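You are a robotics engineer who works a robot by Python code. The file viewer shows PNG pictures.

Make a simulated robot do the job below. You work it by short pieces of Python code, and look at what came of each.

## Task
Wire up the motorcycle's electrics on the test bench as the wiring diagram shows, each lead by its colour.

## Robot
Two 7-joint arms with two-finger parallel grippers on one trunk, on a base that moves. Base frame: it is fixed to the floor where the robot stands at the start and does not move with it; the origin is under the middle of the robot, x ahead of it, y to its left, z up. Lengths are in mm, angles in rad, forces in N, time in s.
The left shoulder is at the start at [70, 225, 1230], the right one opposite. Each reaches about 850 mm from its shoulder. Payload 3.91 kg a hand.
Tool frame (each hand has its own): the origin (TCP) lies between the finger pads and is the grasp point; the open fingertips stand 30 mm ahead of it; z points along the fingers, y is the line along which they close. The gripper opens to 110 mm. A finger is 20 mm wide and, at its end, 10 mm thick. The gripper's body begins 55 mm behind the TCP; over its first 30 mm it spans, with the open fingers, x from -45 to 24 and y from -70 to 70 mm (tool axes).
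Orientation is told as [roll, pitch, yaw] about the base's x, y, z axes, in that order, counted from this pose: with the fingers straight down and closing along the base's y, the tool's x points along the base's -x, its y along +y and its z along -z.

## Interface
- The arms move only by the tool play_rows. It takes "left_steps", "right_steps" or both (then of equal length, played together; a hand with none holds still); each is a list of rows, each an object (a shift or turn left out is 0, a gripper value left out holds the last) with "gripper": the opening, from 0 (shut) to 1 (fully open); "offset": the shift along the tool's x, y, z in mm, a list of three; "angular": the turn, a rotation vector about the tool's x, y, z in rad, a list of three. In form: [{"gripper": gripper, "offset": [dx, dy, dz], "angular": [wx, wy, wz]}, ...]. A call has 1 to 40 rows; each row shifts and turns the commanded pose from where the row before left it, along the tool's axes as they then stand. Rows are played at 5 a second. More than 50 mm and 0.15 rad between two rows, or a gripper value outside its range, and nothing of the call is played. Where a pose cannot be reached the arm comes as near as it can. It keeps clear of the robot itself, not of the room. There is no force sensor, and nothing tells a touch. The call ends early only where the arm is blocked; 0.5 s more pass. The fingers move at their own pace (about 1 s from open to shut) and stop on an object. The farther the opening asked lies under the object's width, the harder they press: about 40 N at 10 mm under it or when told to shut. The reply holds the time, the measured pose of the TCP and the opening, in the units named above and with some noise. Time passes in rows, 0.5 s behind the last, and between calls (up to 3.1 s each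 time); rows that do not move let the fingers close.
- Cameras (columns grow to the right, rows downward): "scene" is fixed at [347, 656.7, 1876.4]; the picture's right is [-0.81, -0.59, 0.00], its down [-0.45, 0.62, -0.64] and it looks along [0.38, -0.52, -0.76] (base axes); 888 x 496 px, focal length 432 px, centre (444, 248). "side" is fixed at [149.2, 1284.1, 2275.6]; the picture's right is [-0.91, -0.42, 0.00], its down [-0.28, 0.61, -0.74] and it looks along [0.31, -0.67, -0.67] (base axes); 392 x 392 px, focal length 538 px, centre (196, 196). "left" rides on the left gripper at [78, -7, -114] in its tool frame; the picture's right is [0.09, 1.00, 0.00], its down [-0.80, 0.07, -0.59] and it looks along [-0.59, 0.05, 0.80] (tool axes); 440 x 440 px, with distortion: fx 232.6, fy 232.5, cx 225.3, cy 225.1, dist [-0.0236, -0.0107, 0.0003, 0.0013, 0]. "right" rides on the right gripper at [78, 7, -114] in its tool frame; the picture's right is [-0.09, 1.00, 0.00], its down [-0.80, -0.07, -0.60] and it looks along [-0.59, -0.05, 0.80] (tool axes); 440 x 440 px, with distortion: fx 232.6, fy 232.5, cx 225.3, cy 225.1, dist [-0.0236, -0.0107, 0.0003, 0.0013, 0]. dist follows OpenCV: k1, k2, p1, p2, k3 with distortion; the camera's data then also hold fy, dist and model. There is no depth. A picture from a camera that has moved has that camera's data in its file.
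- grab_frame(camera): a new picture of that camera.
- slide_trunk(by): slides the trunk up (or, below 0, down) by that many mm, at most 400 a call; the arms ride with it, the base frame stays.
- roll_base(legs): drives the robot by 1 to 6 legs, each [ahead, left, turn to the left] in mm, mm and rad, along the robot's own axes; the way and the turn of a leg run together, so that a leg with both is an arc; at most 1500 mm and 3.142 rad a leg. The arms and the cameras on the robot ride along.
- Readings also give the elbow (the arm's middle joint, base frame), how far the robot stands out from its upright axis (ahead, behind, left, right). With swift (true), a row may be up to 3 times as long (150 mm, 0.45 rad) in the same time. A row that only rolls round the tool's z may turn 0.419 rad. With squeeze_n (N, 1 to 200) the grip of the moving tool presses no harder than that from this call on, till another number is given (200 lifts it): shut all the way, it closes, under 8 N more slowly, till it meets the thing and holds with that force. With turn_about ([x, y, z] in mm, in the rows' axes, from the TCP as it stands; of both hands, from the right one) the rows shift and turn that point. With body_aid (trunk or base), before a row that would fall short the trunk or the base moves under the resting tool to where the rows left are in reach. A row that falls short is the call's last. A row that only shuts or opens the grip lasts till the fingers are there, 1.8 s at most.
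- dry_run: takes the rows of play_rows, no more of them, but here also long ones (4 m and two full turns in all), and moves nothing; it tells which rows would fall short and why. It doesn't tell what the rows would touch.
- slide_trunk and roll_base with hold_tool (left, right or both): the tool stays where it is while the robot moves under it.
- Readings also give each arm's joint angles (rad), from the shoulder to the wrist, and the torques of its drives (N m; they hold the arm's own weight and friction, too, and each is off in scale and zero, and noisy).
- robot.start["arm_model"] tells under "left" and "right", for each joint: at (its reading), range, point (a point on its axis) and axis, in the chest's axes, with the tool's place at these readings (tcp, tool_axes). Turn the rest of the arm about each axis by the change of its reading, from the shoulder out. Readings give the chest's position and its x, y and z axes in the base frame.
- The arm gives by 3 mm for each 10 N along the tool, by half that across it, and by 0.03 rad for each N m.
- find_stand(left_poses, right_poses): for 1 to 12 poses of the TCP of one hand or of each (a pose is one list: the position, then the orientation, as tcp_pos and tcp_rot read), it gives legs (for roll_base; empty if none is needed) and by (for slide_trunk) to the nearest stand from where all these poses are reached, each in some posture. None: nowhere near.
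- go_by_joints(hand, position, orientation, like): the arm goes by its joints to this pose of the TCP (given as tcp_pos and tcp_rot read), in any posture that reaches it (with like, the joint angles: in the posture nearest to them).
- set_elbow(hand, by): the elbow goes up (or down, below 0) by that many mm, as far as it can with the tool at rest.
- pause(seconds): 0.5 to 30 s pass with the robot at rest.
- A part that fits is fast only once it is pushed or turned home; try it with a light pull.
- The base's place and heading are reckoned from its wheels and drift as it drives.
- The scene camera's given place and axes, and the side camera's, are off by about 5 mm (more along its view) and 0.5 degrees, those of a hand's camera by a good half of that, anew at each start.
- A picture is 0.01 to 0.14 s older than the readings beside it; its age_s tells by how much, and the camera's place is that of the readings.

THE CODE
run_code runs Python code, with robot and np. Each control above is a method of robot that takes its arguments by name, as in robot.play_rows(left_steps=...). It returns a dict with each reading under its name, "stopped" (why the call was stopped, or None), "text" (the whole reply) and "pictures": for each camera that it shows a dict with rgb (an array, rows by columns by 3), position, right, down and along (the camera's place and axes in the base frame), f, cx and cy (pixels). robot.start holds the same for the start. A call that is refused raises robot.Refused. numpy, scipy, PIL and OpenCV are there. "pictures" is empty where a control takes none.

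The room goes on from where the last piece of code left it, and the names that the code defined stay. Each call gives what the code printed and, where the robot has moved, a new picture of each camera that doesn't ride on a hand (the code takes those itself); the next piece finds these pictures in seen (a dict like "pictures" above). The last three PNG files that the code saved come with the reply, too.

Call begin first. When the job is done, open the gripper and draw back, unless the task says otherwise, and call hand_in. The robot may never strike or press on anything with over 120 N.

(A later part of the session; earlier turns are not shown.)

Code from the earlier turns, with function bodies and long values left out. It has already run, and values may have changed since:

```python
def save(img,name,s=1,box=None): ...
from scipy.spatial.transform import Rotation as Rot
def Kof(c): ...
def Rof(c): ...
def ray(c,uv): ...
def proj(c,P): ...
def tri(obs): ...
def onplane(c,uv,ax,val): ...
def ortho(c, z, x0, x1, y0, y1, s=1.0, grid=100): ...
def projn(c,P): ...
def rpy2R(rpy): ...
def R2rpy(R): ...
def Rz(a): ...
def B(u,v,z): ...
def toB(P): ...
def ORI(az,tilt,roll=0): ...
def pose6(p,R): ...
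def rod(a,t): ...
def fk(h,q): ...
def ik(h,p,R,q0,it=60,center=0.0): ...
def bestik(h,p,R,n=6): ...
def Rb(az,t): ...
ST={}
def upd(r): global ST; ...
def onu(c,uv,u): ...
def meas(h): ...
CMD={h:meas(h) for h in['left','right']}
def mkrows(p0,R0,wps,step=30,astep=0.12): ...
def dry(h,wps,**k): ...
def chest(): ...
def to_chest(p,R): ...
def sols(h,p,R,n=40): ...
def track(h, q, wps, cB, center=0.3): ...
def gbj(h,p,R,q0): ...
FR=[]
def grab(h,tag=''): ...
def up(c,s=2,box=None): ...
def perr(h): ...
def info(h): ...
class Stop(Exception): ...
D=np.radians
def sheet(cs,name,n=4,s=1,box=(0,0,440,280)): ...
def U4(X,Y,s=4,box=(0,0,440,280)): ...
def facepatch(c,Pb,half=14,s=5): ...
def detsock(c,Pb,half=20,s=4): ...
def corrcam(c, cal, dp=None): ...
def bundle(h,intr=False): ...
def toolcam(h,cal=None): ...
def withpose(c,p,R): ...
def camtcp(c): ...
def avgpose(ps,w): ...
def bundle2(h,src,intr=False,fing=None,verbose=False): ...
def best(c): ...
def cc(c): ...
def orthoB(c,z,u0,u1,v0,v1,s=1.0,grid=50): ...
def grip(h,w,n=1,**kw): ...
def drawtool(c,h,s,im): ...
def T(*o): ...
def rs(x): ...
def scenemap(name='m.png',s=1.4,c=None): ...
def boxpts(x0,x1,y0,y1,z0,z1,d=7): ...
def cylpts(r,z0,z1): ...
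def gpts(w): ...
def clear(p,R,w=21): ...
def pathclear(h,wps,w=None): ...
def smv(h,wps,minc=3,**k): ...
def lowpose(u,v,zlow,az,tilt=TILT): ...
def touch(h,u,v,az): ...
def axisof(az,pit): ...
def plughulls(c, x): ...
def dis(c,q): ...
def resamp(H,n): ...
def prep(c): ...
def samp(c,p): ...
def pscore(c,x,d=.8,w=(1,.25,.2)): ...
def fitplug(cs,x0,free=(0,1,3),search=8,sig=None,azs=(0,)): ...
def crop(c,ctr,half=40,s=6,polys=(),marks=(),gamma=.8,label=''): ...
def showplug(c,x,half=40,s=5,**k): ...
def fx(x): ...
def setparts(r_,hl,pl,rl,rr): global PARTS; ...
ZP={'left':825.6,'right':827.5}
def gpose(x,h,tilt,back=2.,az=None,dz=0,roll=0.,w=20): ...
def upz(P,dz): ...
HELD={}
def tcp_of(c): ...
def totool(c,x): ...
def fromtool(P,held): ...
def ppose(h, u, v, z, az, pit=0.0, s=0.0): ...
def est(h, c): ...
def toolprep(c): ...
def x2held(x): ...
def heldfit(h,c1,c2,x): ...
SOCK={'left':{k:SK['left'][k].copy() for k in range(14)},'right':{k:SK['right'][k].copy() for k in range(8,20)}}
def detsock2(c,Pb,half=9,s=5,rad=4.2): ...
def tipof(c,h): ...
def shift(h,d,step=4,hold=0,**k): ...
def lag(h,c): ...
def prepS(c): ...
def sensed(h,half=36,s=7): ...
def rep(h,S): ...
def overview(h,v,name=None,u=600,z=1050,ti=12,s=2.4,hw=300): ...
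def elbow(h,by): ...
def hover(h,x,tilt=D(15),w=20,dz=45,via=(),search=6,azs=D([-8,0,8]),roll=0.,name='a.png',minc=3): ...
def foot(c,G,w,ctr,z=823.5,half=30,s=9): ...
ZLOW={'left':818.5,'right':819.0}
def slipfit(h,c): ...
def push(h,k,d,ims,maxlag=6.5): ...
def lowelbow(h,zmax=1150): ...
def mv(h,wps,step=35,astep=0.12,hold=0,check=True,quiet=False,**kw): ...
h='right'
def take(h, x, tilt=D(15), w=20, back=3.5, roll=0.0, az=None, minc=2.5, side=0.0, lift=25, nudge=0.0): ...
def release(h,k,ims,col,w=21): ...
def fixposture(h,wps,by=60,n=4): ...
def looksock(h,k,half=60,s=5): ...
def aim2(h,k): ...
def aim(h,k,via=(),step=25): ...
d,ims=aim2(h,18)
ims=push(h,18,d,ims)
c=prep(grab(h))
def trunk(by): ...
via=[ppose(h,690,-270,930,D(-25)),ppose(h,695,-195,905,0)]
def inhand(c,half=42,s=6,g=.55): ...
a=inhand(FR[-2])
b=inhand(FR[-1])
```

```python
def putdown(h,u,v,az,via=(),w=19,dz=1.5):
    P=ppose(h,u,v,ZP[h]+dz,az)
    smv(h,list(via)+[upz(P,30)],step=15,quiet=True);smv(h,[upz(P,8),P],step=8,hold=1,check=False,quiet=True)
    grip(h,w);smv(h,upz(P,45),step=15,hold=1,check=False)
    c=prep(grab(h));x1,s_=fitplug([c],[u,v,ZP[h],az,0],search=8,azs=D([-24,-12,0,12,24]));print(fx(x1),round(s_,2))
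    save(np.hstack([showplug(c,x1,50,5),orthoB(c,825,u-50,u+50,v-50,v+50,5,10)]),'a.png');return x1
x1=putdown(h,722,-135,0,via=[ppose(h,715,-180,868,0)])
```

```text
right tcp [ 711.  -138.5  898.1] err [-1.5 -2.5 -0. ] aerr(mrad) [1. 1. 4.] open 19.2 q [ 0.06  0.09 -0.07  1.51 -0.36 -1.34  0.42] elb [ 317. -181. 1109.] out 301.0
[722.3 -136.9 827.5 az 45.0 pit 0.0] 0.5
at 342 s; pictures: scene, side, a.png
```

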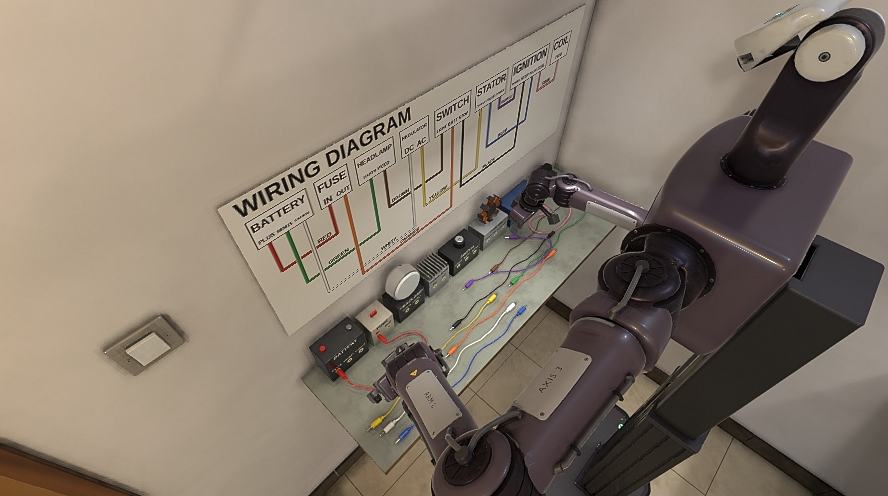

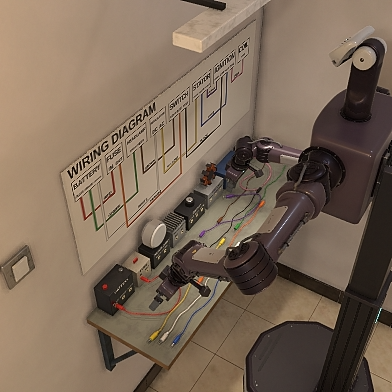

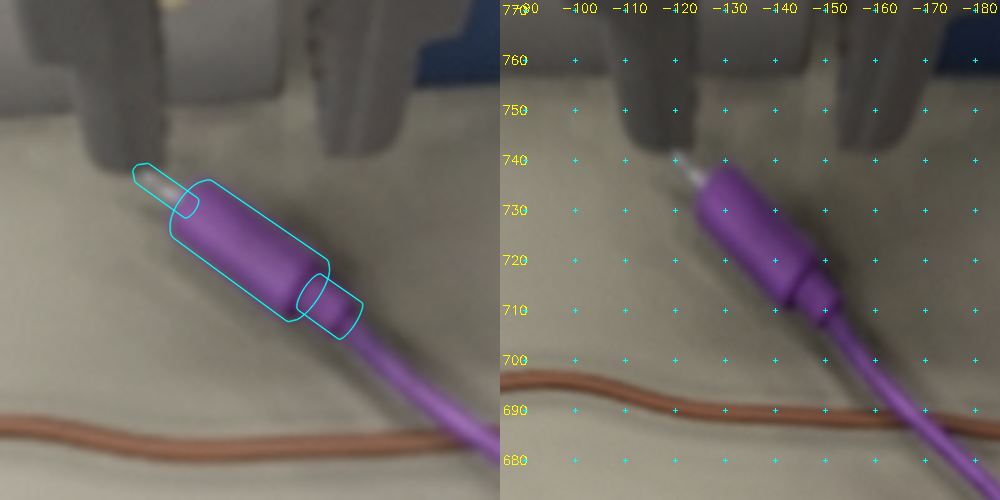

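```python
ZLOW['right']=818.5
x1=hover(h,x1,w=19,search=3,name=None)
take(h,x1,w=19)
d,ims=aim(h,15,[ppose(h,712,-170,868,D(15))],step=15)
ims=push(h,15,d,ims)
release(h,15,ims,'purple')
smv(h,(B(630,-60,990),ORI(0,D(20))));grip(h,110)
c=prep(grab(h));save(orthoB(c,827,560,780,-340,240,2.4),'c.png')
```

```text
clear at grasp (8.5, 'ign')
right tcp [ 717.5 -144.5  894.5] err [ 1.2 -1.6 -0.6] aerr(mrad) [0. 7. 5.] open 19.2 q [ 0.16  0.03  0.2   1.37 -0.88 -1.29 -0.12] elb [ 343. -168. 1113.] out 342.0
[721.2 -137.8 827.5 az 43.9 pit 0.0] 0.53
down [721.4 -137.6 827.5 az 43.8 pit 0.0] ez -0.1 low 820.5 press 2.0
opening 10.2
held [-3.84  1.17 26.15] [-96.65  -0.05  25.65] moved [0.45 0.53] 0.43 z 826.7
right tcp [ 709.4 -191.6  881. ] err [ 0.4 -1.4 -0.1] aerr(mrad) [2. 2. 7.] open 10.2 q [ 0.02  0.09  0.07  1.49 -0.35 -1.24  0.27] elb [ 303. -186. 1106.] out 325.0
tip [ 745.66 -189.78  856.73] {14: ([-0.3, 0.5], 0.99), 15: ([-0.1, 0.3], 0.98), 17: ([0.1, 0.2], 0.99)}
slip [0.01 0.14]
tip [ 752.15 -189.61  857.25] {14: ([-0.3, 0.2], 0.99), 15: ([-0.0, 0.1], 0.97), 17: ([0.3, -0.1], 0.99)}
rest [ 5.27  0.48 -0.32]
depth/lag 0.9/0.2,-0.5,-0.6 2.6/-0.7,-0.8,-0.6 4.1/-2.0,-0.3,-0.4 7.5/-2.1,-1.3,0.3 8.6/-3.9,0.2,0.1 11.1/-3.8,0.4,-0.2 12.5/-3.3,-0.1,-0.5 12.7/-5.6,-0.2,-0.2 13.1/-7.7,-0.7,-0.3 | tip [13.5  -1.06  0.16] slip [-0.38  0.09]
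seated offset [0.13 0.36] 0.53
right tcp [628.3 -61.8 990.2] err [-1.7 -1.8  0.2] aerr(mrad) [-1.  2.  4.] open 21.8 q [-0.18  0.24 -0.36  2.04 -0.18 -1.47  0.6 ] elb [ 245. -219. 1115.] out 353.0
at 367 s; pictures: scene, side, t.png, b.png, c.png
```

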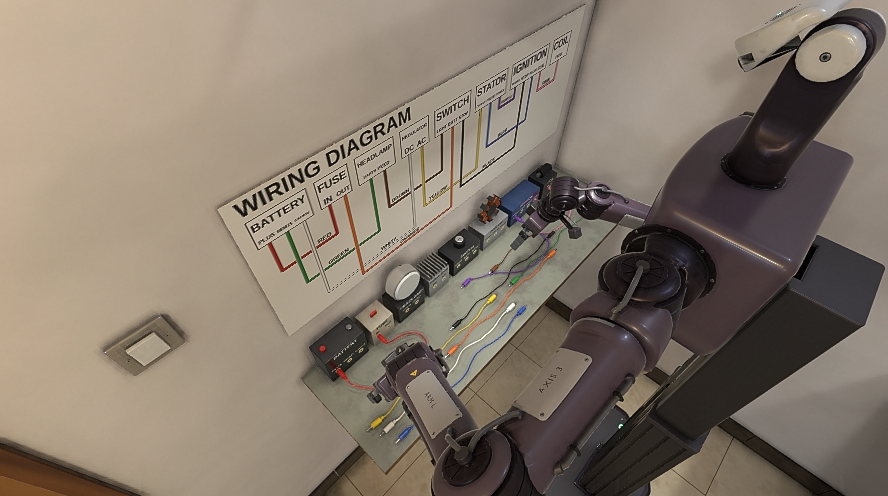

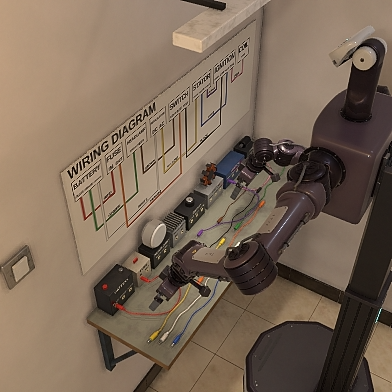

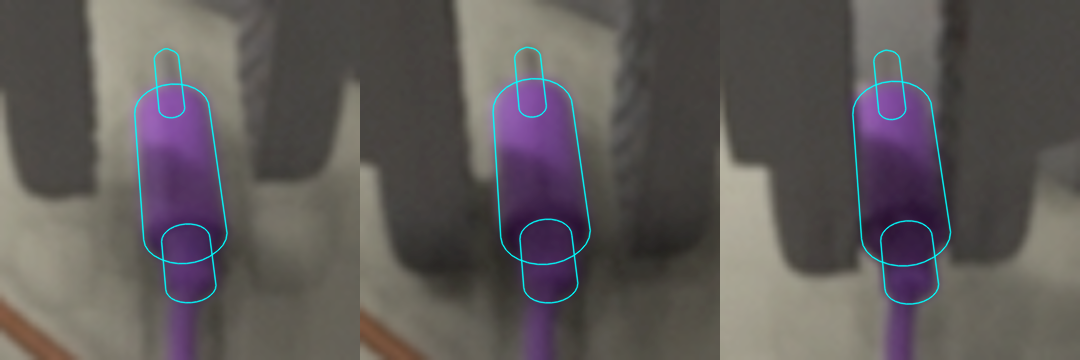

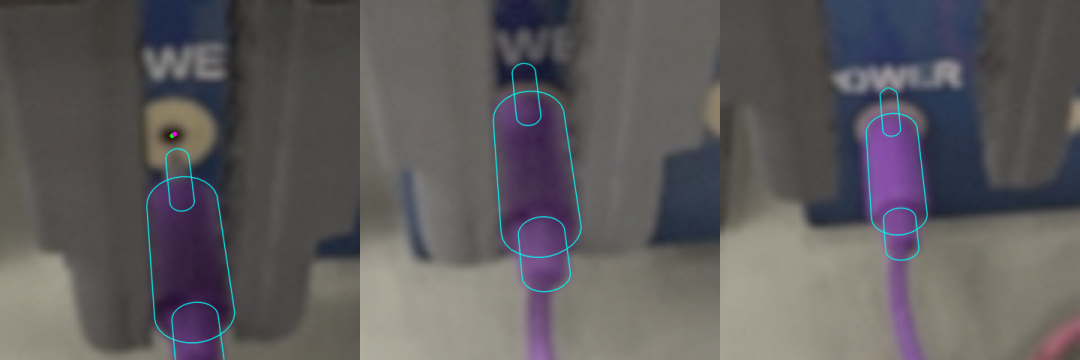

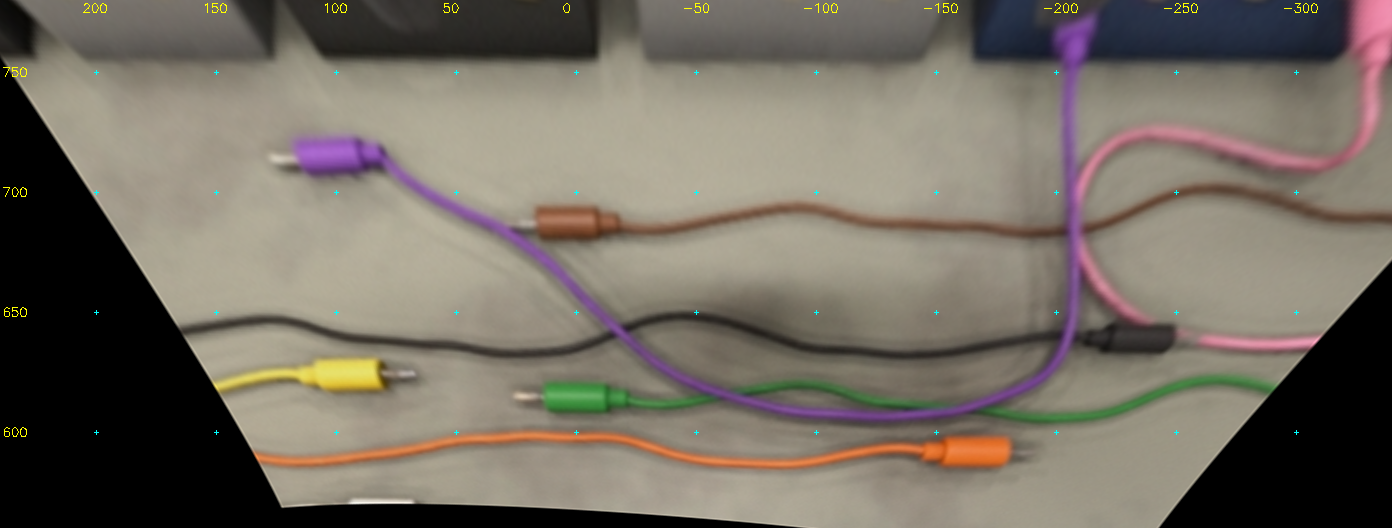

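```python
x=np.array([714.5,102,827,D(94),0])
for ti,ro in[(8,0),(8,-3),(10,-3),(12,-3),(10,-5)]:
    print(ti,ro,[(az,clear(*gpose(x,h,D(ti),3.5,D(az),roll=D(ro)),20)) for az in(94,87,80)])
grip(h,20)
smv(h,(B(670,20,945),ORI(D(15),D(15))))
x1=hover(h,x,D(10),w=20,dz=55,roll=D(-3))
```

```text
8 0 [(94, (-1.3, 'knob')), (87, (2.6, 'sw')), (80, (2.6, 'sw'))]
8 -3 [(94, (2.9, 'knob')), (87, (6.1, 'sw')), (80, (6.5, 'sw'))]
10 -3 [(94, (2.7, 'knob')), (87, (5.1, 'sw')), (80, (5.5, 'sw'))]
12 -3 [(94, (2.4, 'knob')), (87, (4.0, 'sw')), (80, (4.4, 'sw'))]
10 -5 [(94, (5.5, 'knob')), (87, (7.4, 'sw')), (80, (7.9, 'sw'))]
right tcp [669.8  17.2 944.2] err [-0.2 -2.8 -0.8] aerr(mrad) [3. 3. 4.] open 20.0 q [ 0.04  0.07 -0.45  1.69 -0.28 -1.43  0.47] elb [ 310. -170. 1109.] out 298.0
clear at grasp (2.8, 'knob')
right tcp [714.4  93.9 905.6] err [ 0.7 -1.7 -0.1] aerr(mrad) [3. 4. 6.] open 20.0 q [ 0.44 -0.1  -0.4   1.04 -0.9  -1.27 -0.35] elb [ 423. -118. 1145.] out 283.0
[714.8 99.0 827.5 az 93.0 pit 0.0] 0.54
at 375 s; pictures: scene, side, a.png
```

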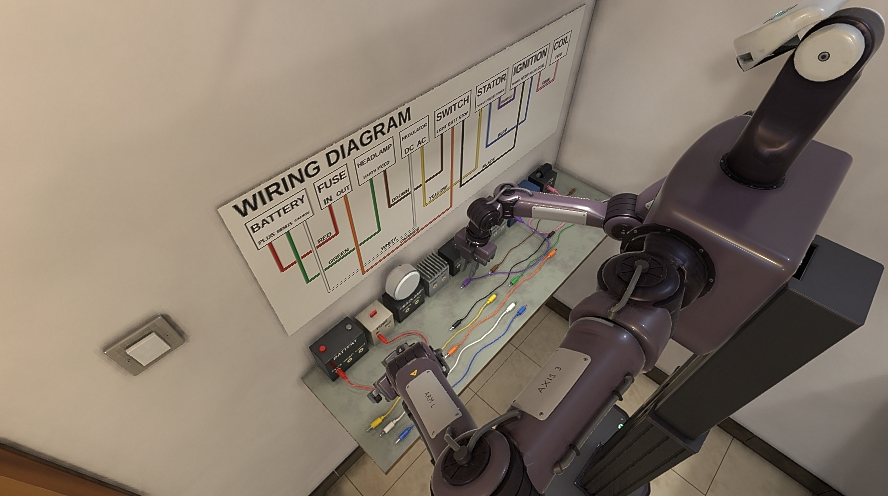

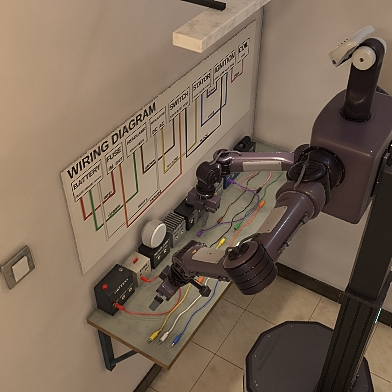

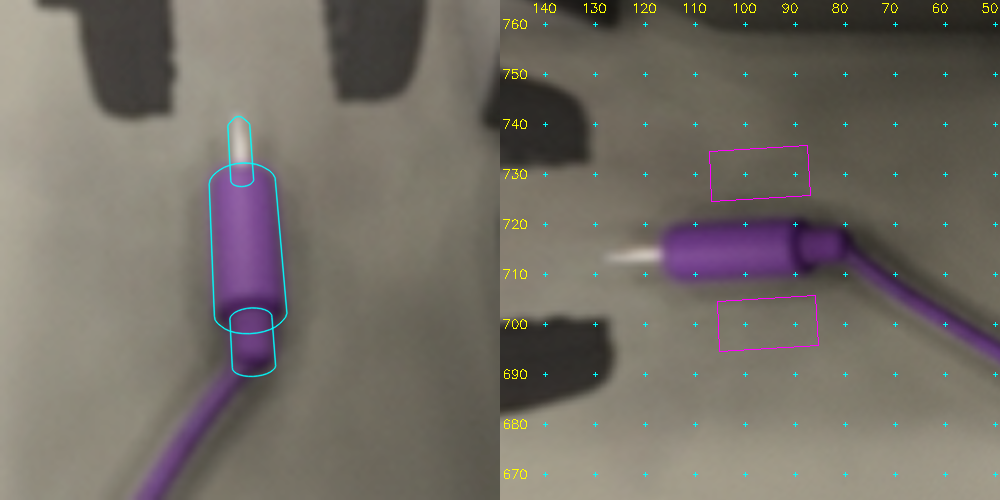

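```python
take(h,x1,D(10),w=19,az=D(87),roll=D(-3),back=2.5)
via=[ppose(h,700,60,915,D(75)),ppose(h,680,-60,950,D(35)),ppose(h,680,-150,940,D(0)),ppose(h,695,-126,895,0)]
d,ims=aim(h,14,via,step=22)
ims=push(h,14,d,ims)
release(h,14,ims,'purple')
smv(h,(B(630,-100,990),ORI(0,D(20))));grip(h,110)
c=prep(grab(h));save(orthoB(c,827,550,780,-380,200,2.4),'c.png')
```

```text
down [715.0 98.9 827.5 az 93.4 pit 0.0] ez 0.4 low 819.2 press 1.1
opening 10.2
held [-5.02  1.13 25.88] [-98.46   0.85  17.49] moved [0.09 3.08] 0.43 z 826.5
Traceback (most recent call last):
  File "code69", line 3, in <module>
    d,ims=aim(h,14,via,step=22)
          ~~~^^^^^^^^^^^^^^^^^^
  File "code57", line 22, in aim
    smv(h,list(via)+[ppose(h,S[0]-28,S[1],S[2]+12,0,s=26)],step=step,quiet=True)
    ~~~^^^^^^^^^^^^^^^^^^^^^^^^^^^^^^^^^^^^^^^^^^^^^^^^^^^^^^^^^^^^^^^^^^^^^^^^^
  File "code24", line 21, in smv
    return mv(h,wps,**k)
  File "code48", line 13, in mv
    if 'would fall short' in d: raise Stop(d)
                                ^^^^^^^^^^^^^
Stop: right hand would fall short: row 3, 4, 5 (row 3: the arm would meet the robot's body; short by 21.0 mm and 0.122 rad; another posture of the arm reaches the last pose; with body_aid the robot looks for a place from which the rows are in reach)
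at 382 s; pictures: scene, side, t.png
```

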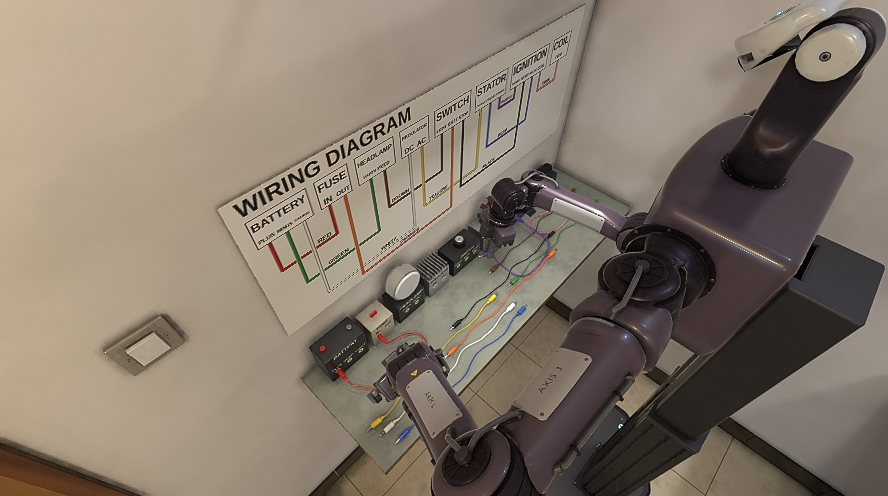

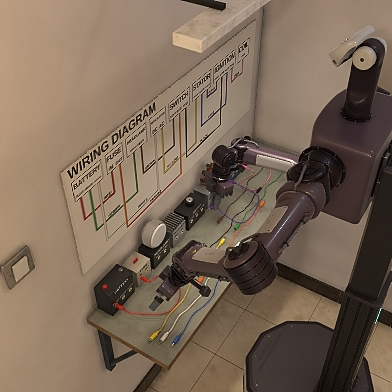

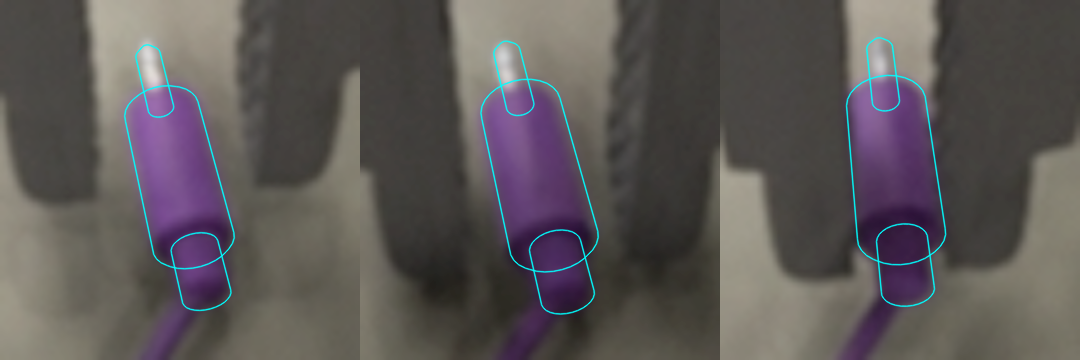

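```python
a=HELD[h][1].copy();a[1]=0;HELD[h]=(HELD[h][0],a/np.linalg.norm(a))
print(info(h),fx(fromtool(CMD[h],HELD[h])))
via=[ppose(h,685,-150,930,D(0)),ppose(h,695,-126,895,0)]
elbow(h,60)
print(fixposture(h,via))
d,ims=aim(h,14,via,step=22)
ims=push(h,14,d,ims)
release(h,14,ims,'purple')
smv(h,(B(630,-100,990),ORI(0,D(20))));grip(h,110)
c=prep(grab(h));save(orthoB(c,827,550,780,-380,200,2.4),'c.png')
```

```text
right tcp [693.6  30.  946.4] err [-0.7 -1.1  1. ] aerr(mrad) [ 1.  5. -0.] open 10.2 q [ 0.25 -0.16 -0.09  1.37 -1.11 -1.54  0.04] elb [ 374. -107. 1125.] out 286.0 [696.8 40.3 920.8 az 67.8 pit 0.0]
elbow right tcp [694.1  31.5 947.4] err [-0.2  0.4  2. ] aerr(mrad) [0. 2. 1.] open 10.2 q [ 0.42  0.01 -0.32  1.26 -1.48 -1.29  0.59] elb [ 416. -154. 1144.] out 283.0
True
right tcp [ 711.  -127.7  881.2] err [-0.3 -2.1  0.6] aerr(mrad) [-4. -0.  6.] open 10.2 q [ 0.17  0.21 -0.19  1.38 -0.73 -1.25  0.89] elb [ 345. -217. 1120.] out 345.0
tip [ 746.63 -125.84  856.07] {12: ([0.1, 0.7], 0.99), 13: ([0.4, 1.2], 0.99)}
slip [ 0.11 -0.04]
Traceback (most recent call last):
  File "code70", line 6, in <module>
    d,ims=aim(h,14,via,step=22)
          ~~~^^^^^^^^^^^^^^^^^^
  File "code57", line 24, in aim
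    return aim2(h,k)
  File "code57", line 13, in aim2
    if k not in out or np.abs(sl).max()>1.5: save(im,'b.png');raise Stop('socket not seen, or plug slipped')
                                                              ^^^^^^^^^^^^^^^^^^^^^^^^^^^^^^^^^^^^^^^^^^^^^^
Stop: socket not seen, or plug slipped
at 389 s; pictures: scene, side, b.png
```

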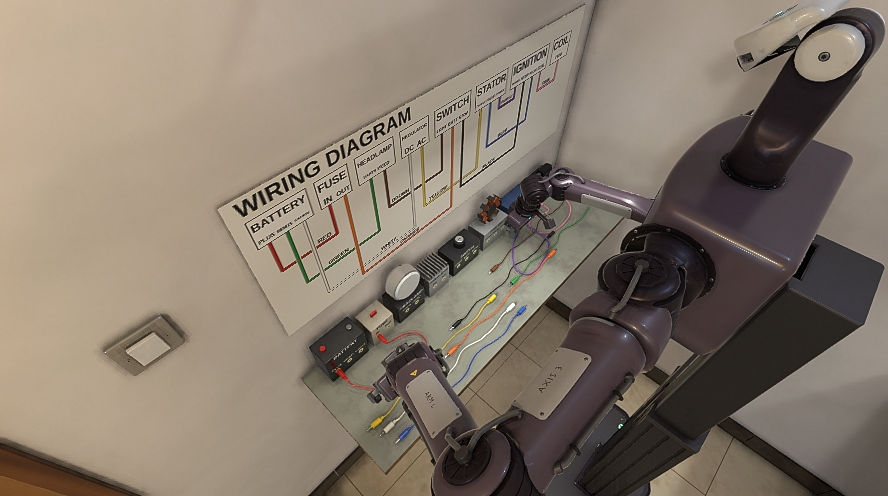

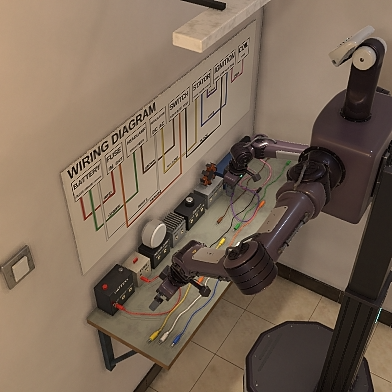

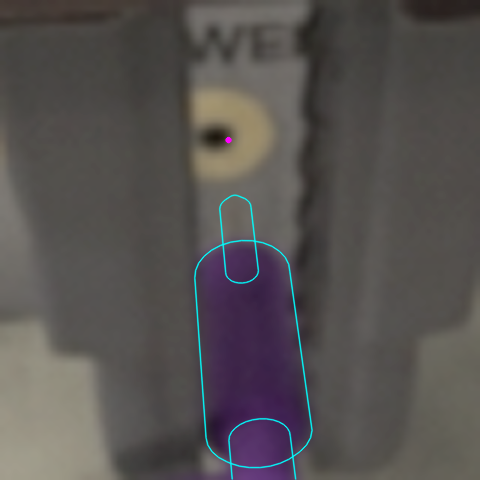

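```python
for h_,ks in(('left',range(0,12)),('right',range(9,20))):
    A_=np.array([SOCK[h_][k] for k in ks]);pu=np.polyfit(A_[:,1],A_[:,0],1);pz=np.polyfit(A_[:,1],A_[:,2],1)
    for k in SOCK[h_]:
        v=SOCK[h_][k][1];SOCK[h_][k]=np.array([np.polyval(pu,v),v,np.polyval(pz,v)])
    print(h_,pu,pz)
def target(h,k,out):
    if k in out: return out[k][0]
    if not out: return None
    return SOCK[h][k]+np.mean([o[0]-SOCK[h][j] for j,o in out.items()],0)
def aim2(h,k):
    c,tip,out,im=looksock(h,k,40,6);sl=slipfit(h,c);print('slip',sl);ims=[im]
    T_=target(h,k,out)
    if np.abs(sl).max()>1.5: save(np.hstack(inhand(c)),'b.png');raise Stop('plug slipped')
    if T_ is None: T_=SOCK[h][k]
    d=T_-tip;shift(h,[d[0]-6,d[1],d[2]],hold=1)
    for i in range(3):
        c,tip,out,im=looksock(h,k,40,6);T_=target(h,k,out)
        if T_ is None: save(im,'b.png');raise Stop('socket not seen')
        d=T_-tip;print('rest',d)
        if np.abs(d[1:]).max()<1.0 and k in out:break
        if i<2: shift(h,[0,d[1],d[2]],hold=1)
    ims.append(im)
    if np.abs(d[1:]).max()>2: save(np.hstack(ims),'b.png');raise Stop('aim off')
    return d,ims
d,ims=aim2(h,14)
ims=push(h,14,d,ims)
release(h,14,ims,'purple')
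smv(h,(B(630,-100,990),ORI(0,D(20))));grip(h,110)
c=prep(grab(h));save(orthoB(c,827,550,780,-380,200,2.4),'c.png')
```

```text
left [  0.01 759.2 ] [  0.   854.86]
right [  0.   757.92] [  0.   856.77]
tip [ 746.63 -125.84  856.07] {12: ([-0.1, 0.9], 0.99), 13: ([0.6, 0.9], 0.99)}
slip [ 0.11 -0.08]
tip [ 752.5  -123.72  857.53] {12: ([-1.1, 0.5], 0.99), 13: ([-0.2, 0.4], 0.99), 14: ([-0.4, 0.3], 0.98)}
rest [ 5.19 -1.21 -0.58]
tip [ 752.6  -124.35  857.19] {12: ([-0.3, 0.8], 0.99), 13: ([0.5, 0.7], 0.99), 14: ([0.3, 0.6], 0.99)}
rest [5.08 0.2  0.1 ]
depth/lag 1.3/-0.2,-1.1,0.7 4.2/-0.2,-1.3,0.1 6.1/-1.2,-0.0,0.1 8.7/-1.7,-0.6,-0.6 10.9/-2.4,-0.7,0.1 11.2/-5.0,-0.2,0.1 14.6/-3.6,-0.7,0.2 15.5/-4.5,-0.8,-0.4 15.8/-6.2,-0.6,-0.2 16.4/-7.5,-0.3,-0.2 | tip [16.41 -0.39 -1.1 ] slip [-0.01  0.05]
seated offset [-0.33  0.12] 0.52
right tcp [ 629.7 -102.2  990.2] err [-0.3 -2.2  0.2] aerr(mrad) [2. 4. 5.] open 21.5 q [-0.17  0.15 -0.07  2.02 -0.89 -1.44  1.02] elb [ 246. -202. 1110.] out 323.0
at 403 s; pictures: scene, side, b.png, c.png
```

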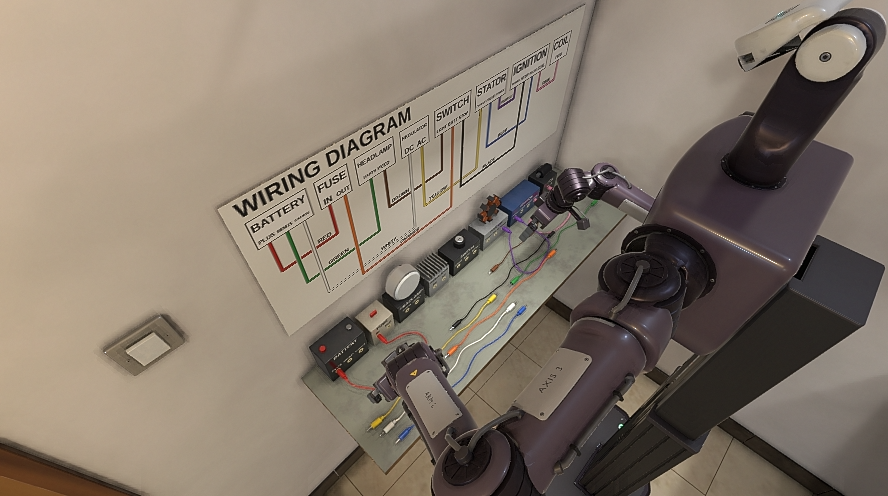

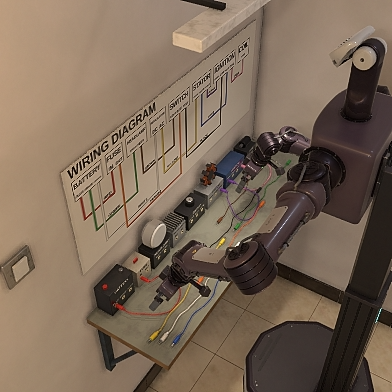

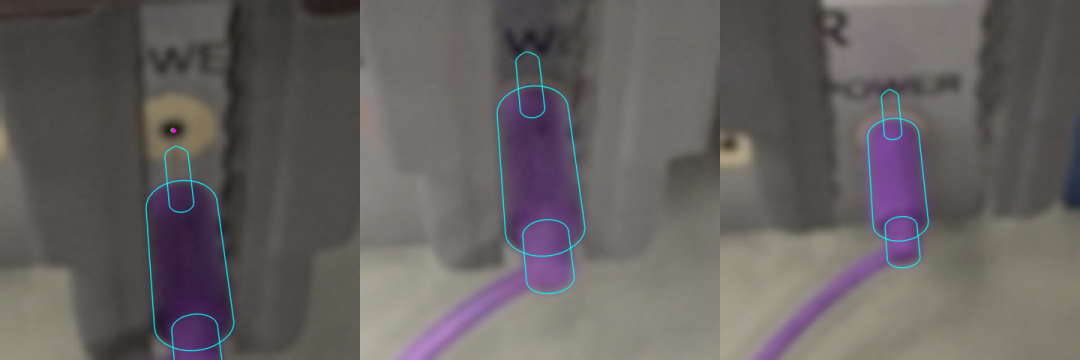

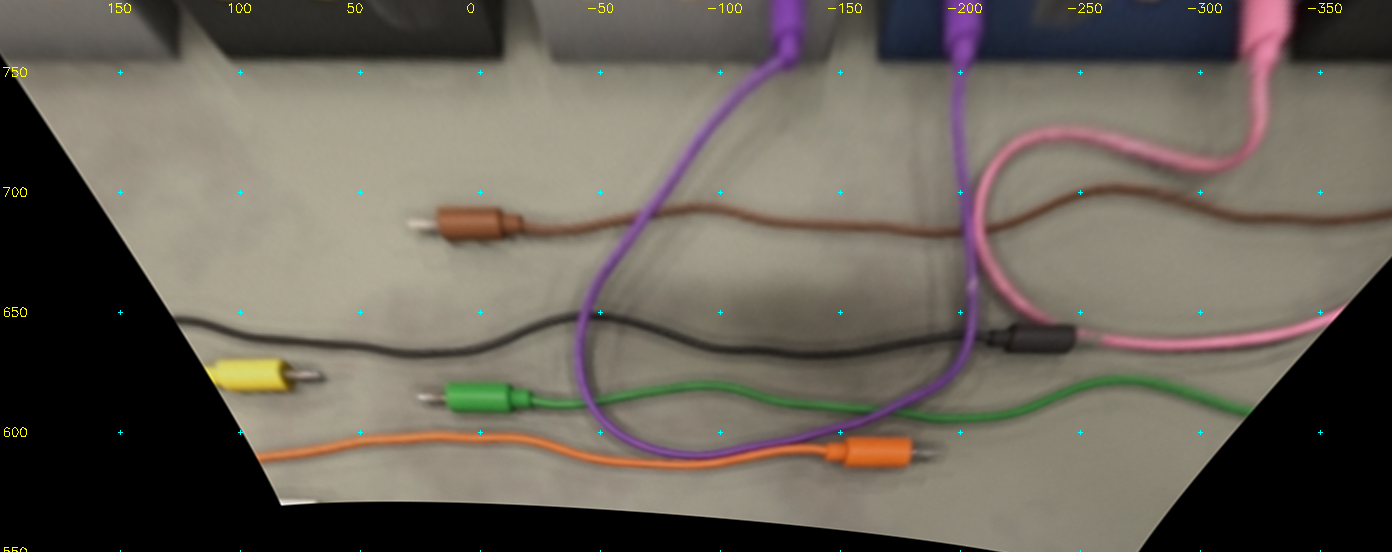

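```python
grip(h,19)
smv(h,(B(665,-20,945),ORI(D(15),D(15))))
x=np.array([686,2,0,D(90),0]);G=gpose(x,h,D(15))
print(fixposture(h,[upz(G,90),upz(G,45),G]))
x1=hover(h,x,w=19,name=None)
assert np.linalg.norm(x1[:2]-x[:2])<5
take(h,x1,w=19)
x1=putdown(h,690,150,D(80))
```

```text
right tcp [664.  -20.1 945.3] err [-1.  -0.1  0.3] aerr(mrad) [-1.  6.  4.] open 19.7 q [ 0.08  0.14 -0.32  1.69 -0.91 -1.39  0.98] elb [ 319. -194. 1112.] out 322.0
True
clear at grasp (13.0, 'stat')
right tcp [688.1  -6.4 896.8] err [2.1 0.1 1.7] aerr(mrad) [ 1. -1.  7.] open 19.7 q [ 0.56  0.32 -0.73  1.19 -1.27 -0.72  0.24] elb [ 445. -241. 1170.] out 385.0
[686.0 1.4 827.5 az 90.4 pit 0.0] 0.45
down [686.1 0.7 827.5 az 90.8 pit 0.0] ez 0.0 low 819.6 press 1.1
opening 10.4
held [-3.33  1.26 26.  ] [-96.64   0.02  25.72] moved [-0.16  0.19] 0.38 z 826.5
right tcp [687.7 138.8 896.6] err [-1.8 -1.2 -1.7] aerr(mrad) [-7. -4.  8.] open 19.4 q [ 0.61 -0.   -0.82  0.99 -1.06 -0.9   0.37] elb [ 458. -143. 1167.] out 288.0
[688.6 149.5 827.5 az 82.1 pit 0.0] 0.38
at 420 s; pictures: scene, side, t.png, a.png
```

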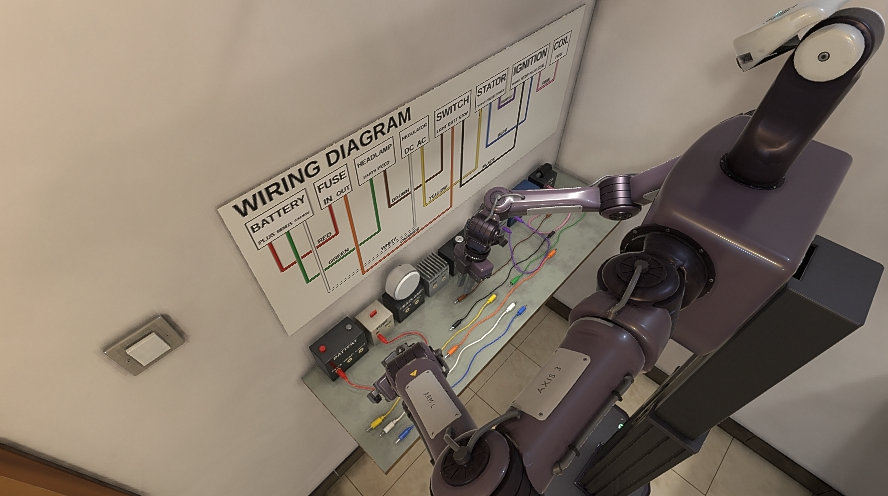

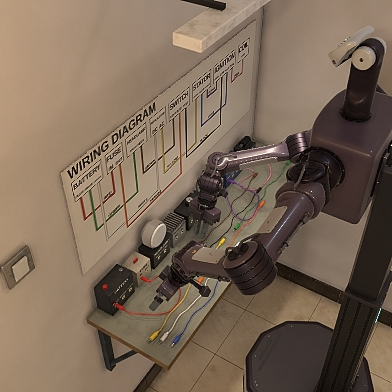

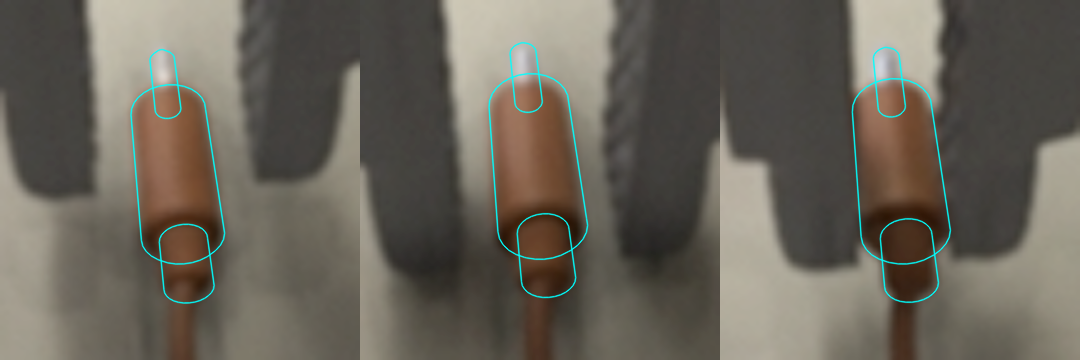

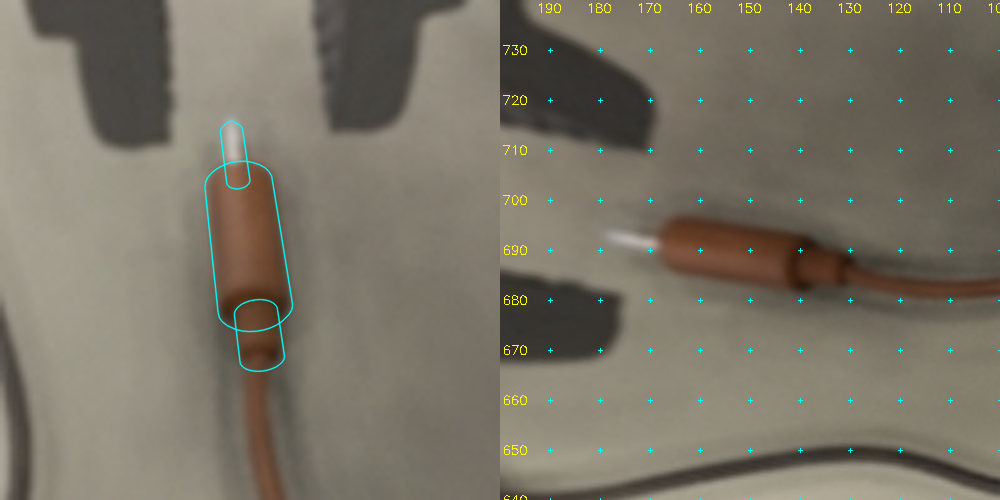

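```python
xb=x1.copy()
smv('right',[(B(670,60,950),ORI(D(50),D(15))),(B(630,-170,990),ORI(0,D(20)))]);grip('right',110)
h='left'
grip(h,19)
smv(h,(B(670,300,950),ORI(0,D(20))));elbow(h,-200);lowelbow(h,1130)
xb[0]+=1;xb[1]-=1
G=gpose(xb,h,D(15));print(fixposture(h,[upz(G,90),upz(G,45),G],by=-30,n=1))
x1=hover(h,xb,w=19,name=None)
assert np.linalg.norm(x1[:2]-xb[:2])<5
take(h,x1,w=19)
```

```text
right tcp [ 630.8 -171.1  990.8] err [ 0.8 -1.1  0.8] aerr(mrad) [-0.  2.  2.] open 19.4 q [-0.08  0.34  0.05  1.97 -1.45 -1.23  1.53] elb [ 274. -257. 1124.] out 386.0
left tcp [669.8 296.7 953.3] err [-0.2 -3.3  3.3] aerr(mrad) [ 1. -2.  1.] open 18.7 q [ 1.29  0.95 -1.94  1.85 -0.76 -0.56  2.3 ] elb [ 464.  527. 1345.] out 387.0
elbow left tcp [670.1 294.9 952.3] err [ 0.1 -5.1  2.3] aerr(mrad) [ 0.  0. -2.] open 18.7 q [ 0.06  0.58 -0.28  1.8  -1.07 -1.06  1.49] elb [ 314.  452. 1158.] out 387.0
elbow left tcp [670.3 295.5 952.2] err [ 0.3 -4.5  2.2] aerr(mrad) [ 0.  0. -2.] open 18.7 q [-0.11  0.25  0.01  1.83 -0.83 -1.27  0.92] elb [ 269.  370. 1114.] out 386.0
True
clear at grasp (15.0, 'reg')
left tcp [689.3 137.3 895.5] err [ 0.8 -2.9  0.4] aerr(mrad) [ 1. -0. -2.] open 18.7 q [ 0.31  0.05 -0.7   1.29  0.15 -1.62  1.94] elb [ 387.  295. 1123.] out 387.0
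[690.3 150.5 825.6 az 80.8 pit 0.0] 0.53
down [690.4 150.7 825.6 az 80.9 pit 0.0] ez 0.5 low 820.4 press 2.4
opening 10.6
held [-3.84  0.48 27.72] [-96.58  -0.01  25.93] moved [-0.18 -0.26] 0.38 z 825.0
at 443 s; pictures: scene, side, t.png
```

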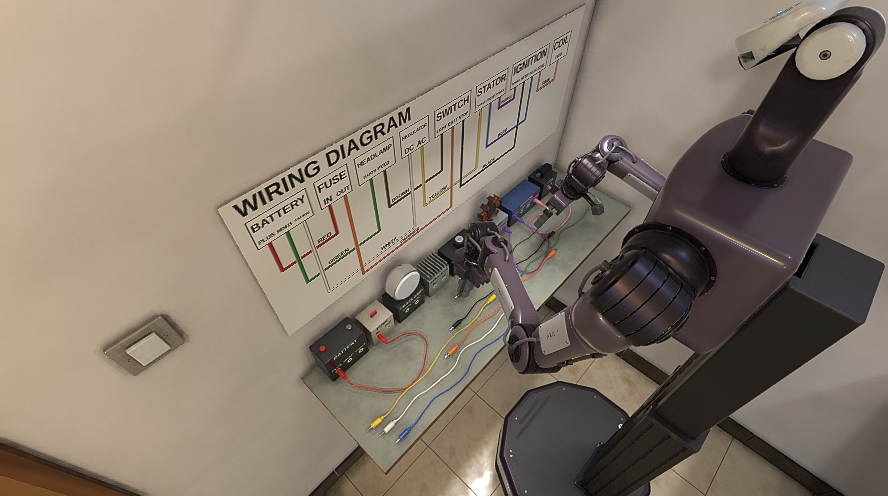

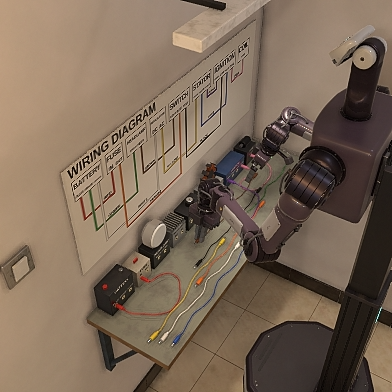

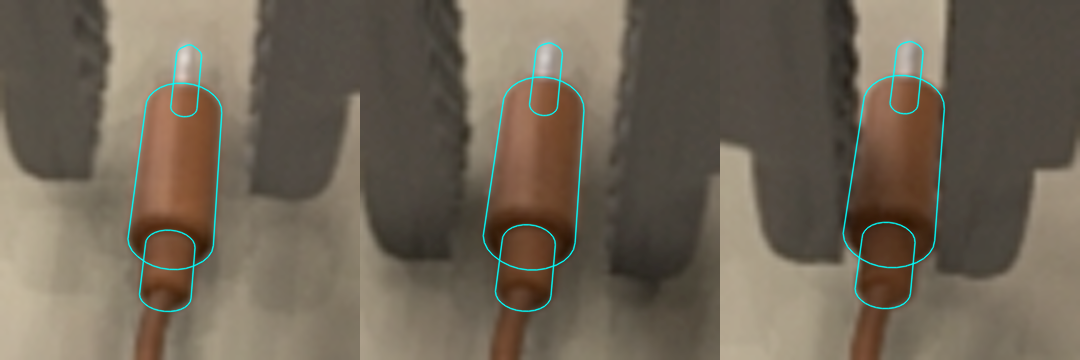

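```python
_mv=mv
def resync(h,g=.35):
    p,R=meas(h);pc,Rc=CMD[h]
    CMD[h]=(pc+g*(p-pc),Rot.from_rotvec(g*Rot.from_matrix(R@Rc.T).as_rotvec()).as_matrix()@Rc)
def mv(h,wps,step=35,astep=0.12,hold=0,check=True,quiet=False,**kw):
    r=_mv(h,wps,step,astep,hold,check,quiet,**kw)
    if check: resync(h)
    return r
def watch(ho,u0,u1,v0,v1,s=1.6):
    c=prep(grab(ho));return orthoB(c,827,u0,u1,v0,v1,s)
ims=[watch('right',570,770,-420,60)]
for v in(220,280,340):
    smv(h,ppose(h,690,v,872,D(75)),step=8,quiet=True);ims.append(watch('right',570,770,-420,60));print(ST[h+'_opening'])
save(np.vstack([np.hstack(ims[:2]),np.hstack(ims[2:])]),'c.png')
```

```text
10.6
10.6
10.6
at 450 s; pictures: scene, side, c.png
```

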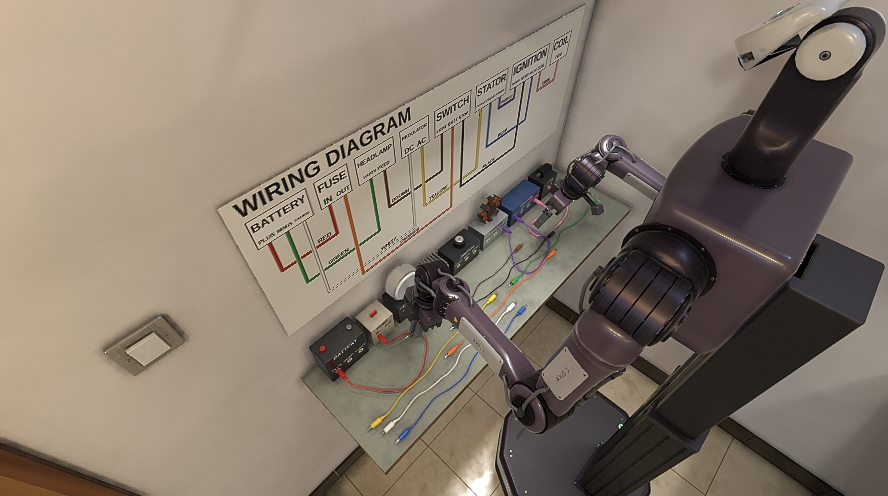

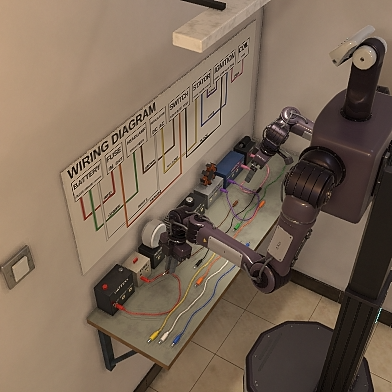

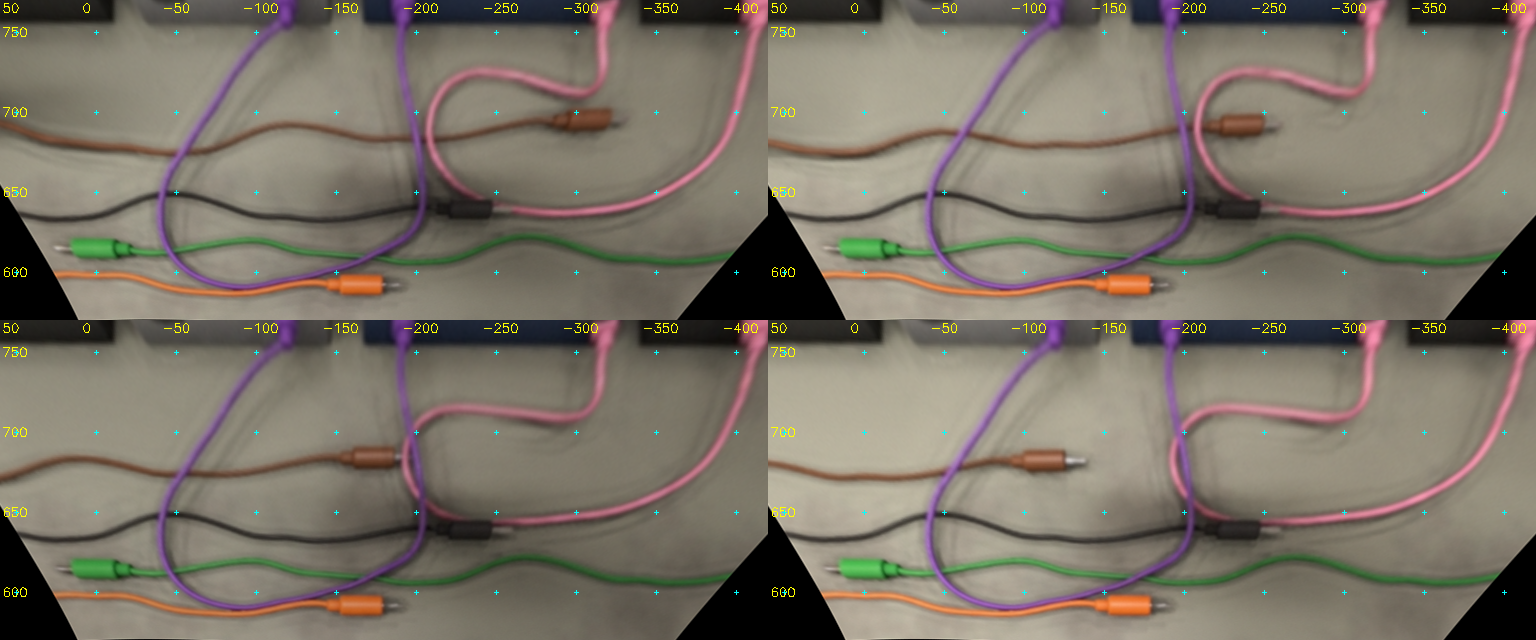

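```python
ims=[]
for v in(410,480):
    smv(h,ppose(h,685,v,885,D(70)),step=9,quiet=True);ims.append(watch('right',570,770,-300,110))
save(np.hstack(ims),'c.png')
for k in(5,6,7):
    S=SOCK[h][k];print(k,clear(*ppose(h,S[0]+14,S[1],S[2],0,s=26),11))
```

```text
5 (-1.1, 'lamp')
6 (-0.9, 'lamp')
7 (3.2, 'reg')
at 455 s; pictures: scene, side, c.png
```

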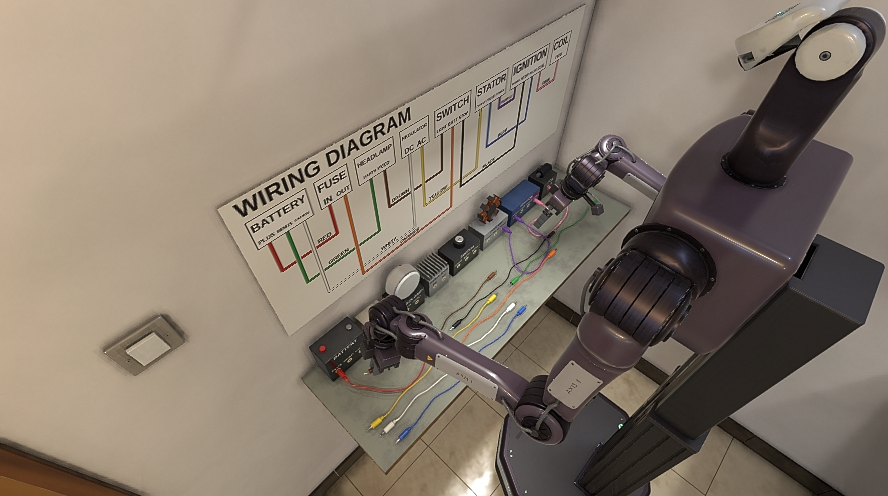

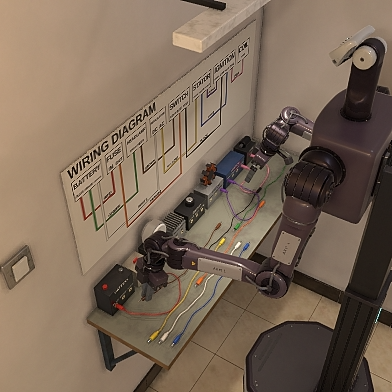

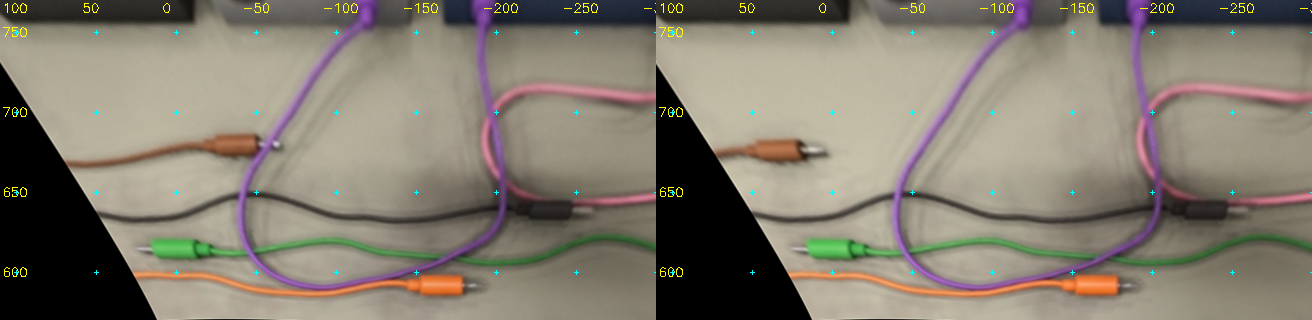

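```python
def aim(h,k,via=(),step=25,pit=0.):
    S=SOCK[h][k];print('seat clearance',clear(*ppose(h,S[0]+13,S[1],S[2],0,pit,s=26),11))
    smv(h,list(via)+[ppose(h,S[0]-28,S[1],S[2]+12,0,pit,s=26)],step=step,quiet=True)
    smv(h,ppose(h,S[0]-12,S[1],S[2],0,pit,s=26),step=8,hold=1,check=False)
    return aim2(h,k)
via=[ppose(h,680,400,960,D(60)),ppose(h,680,290,990,D(35)),ppose(h,690,262,920,D(5),D(2))]
d,ims=aim(h,6,via,step=20,pit=D(2))
save(np.hstack(ims),'b.png')
```

```text
seat clearance (3.2, 'lamp')
left tcp [710.7 258.3 881.1] err [-0.1 -1.3  1.3] aerr(mrad) [-1. -1.  4.] open 10.5 q [ 0.06  0.26 -0.24  1.5  -0.47 -1.16  0.75] elb [ 319.  364. 1117.] out 392.0
tip [748.12 259.19 856.11] {6: ([0.6, 0.5], 0.99), 7: ([0.6, 0.3], 0.99)}
slip [-0.01  0.  ]
tip [754.19 260.97 855.57] {6: ([1.1, 0.6], 0.99), 7: ([0.9, 0.4], 0.99)}
rest [6.41 0.14 0.37]
at 462 s; pictures: scene, side, b.png
```

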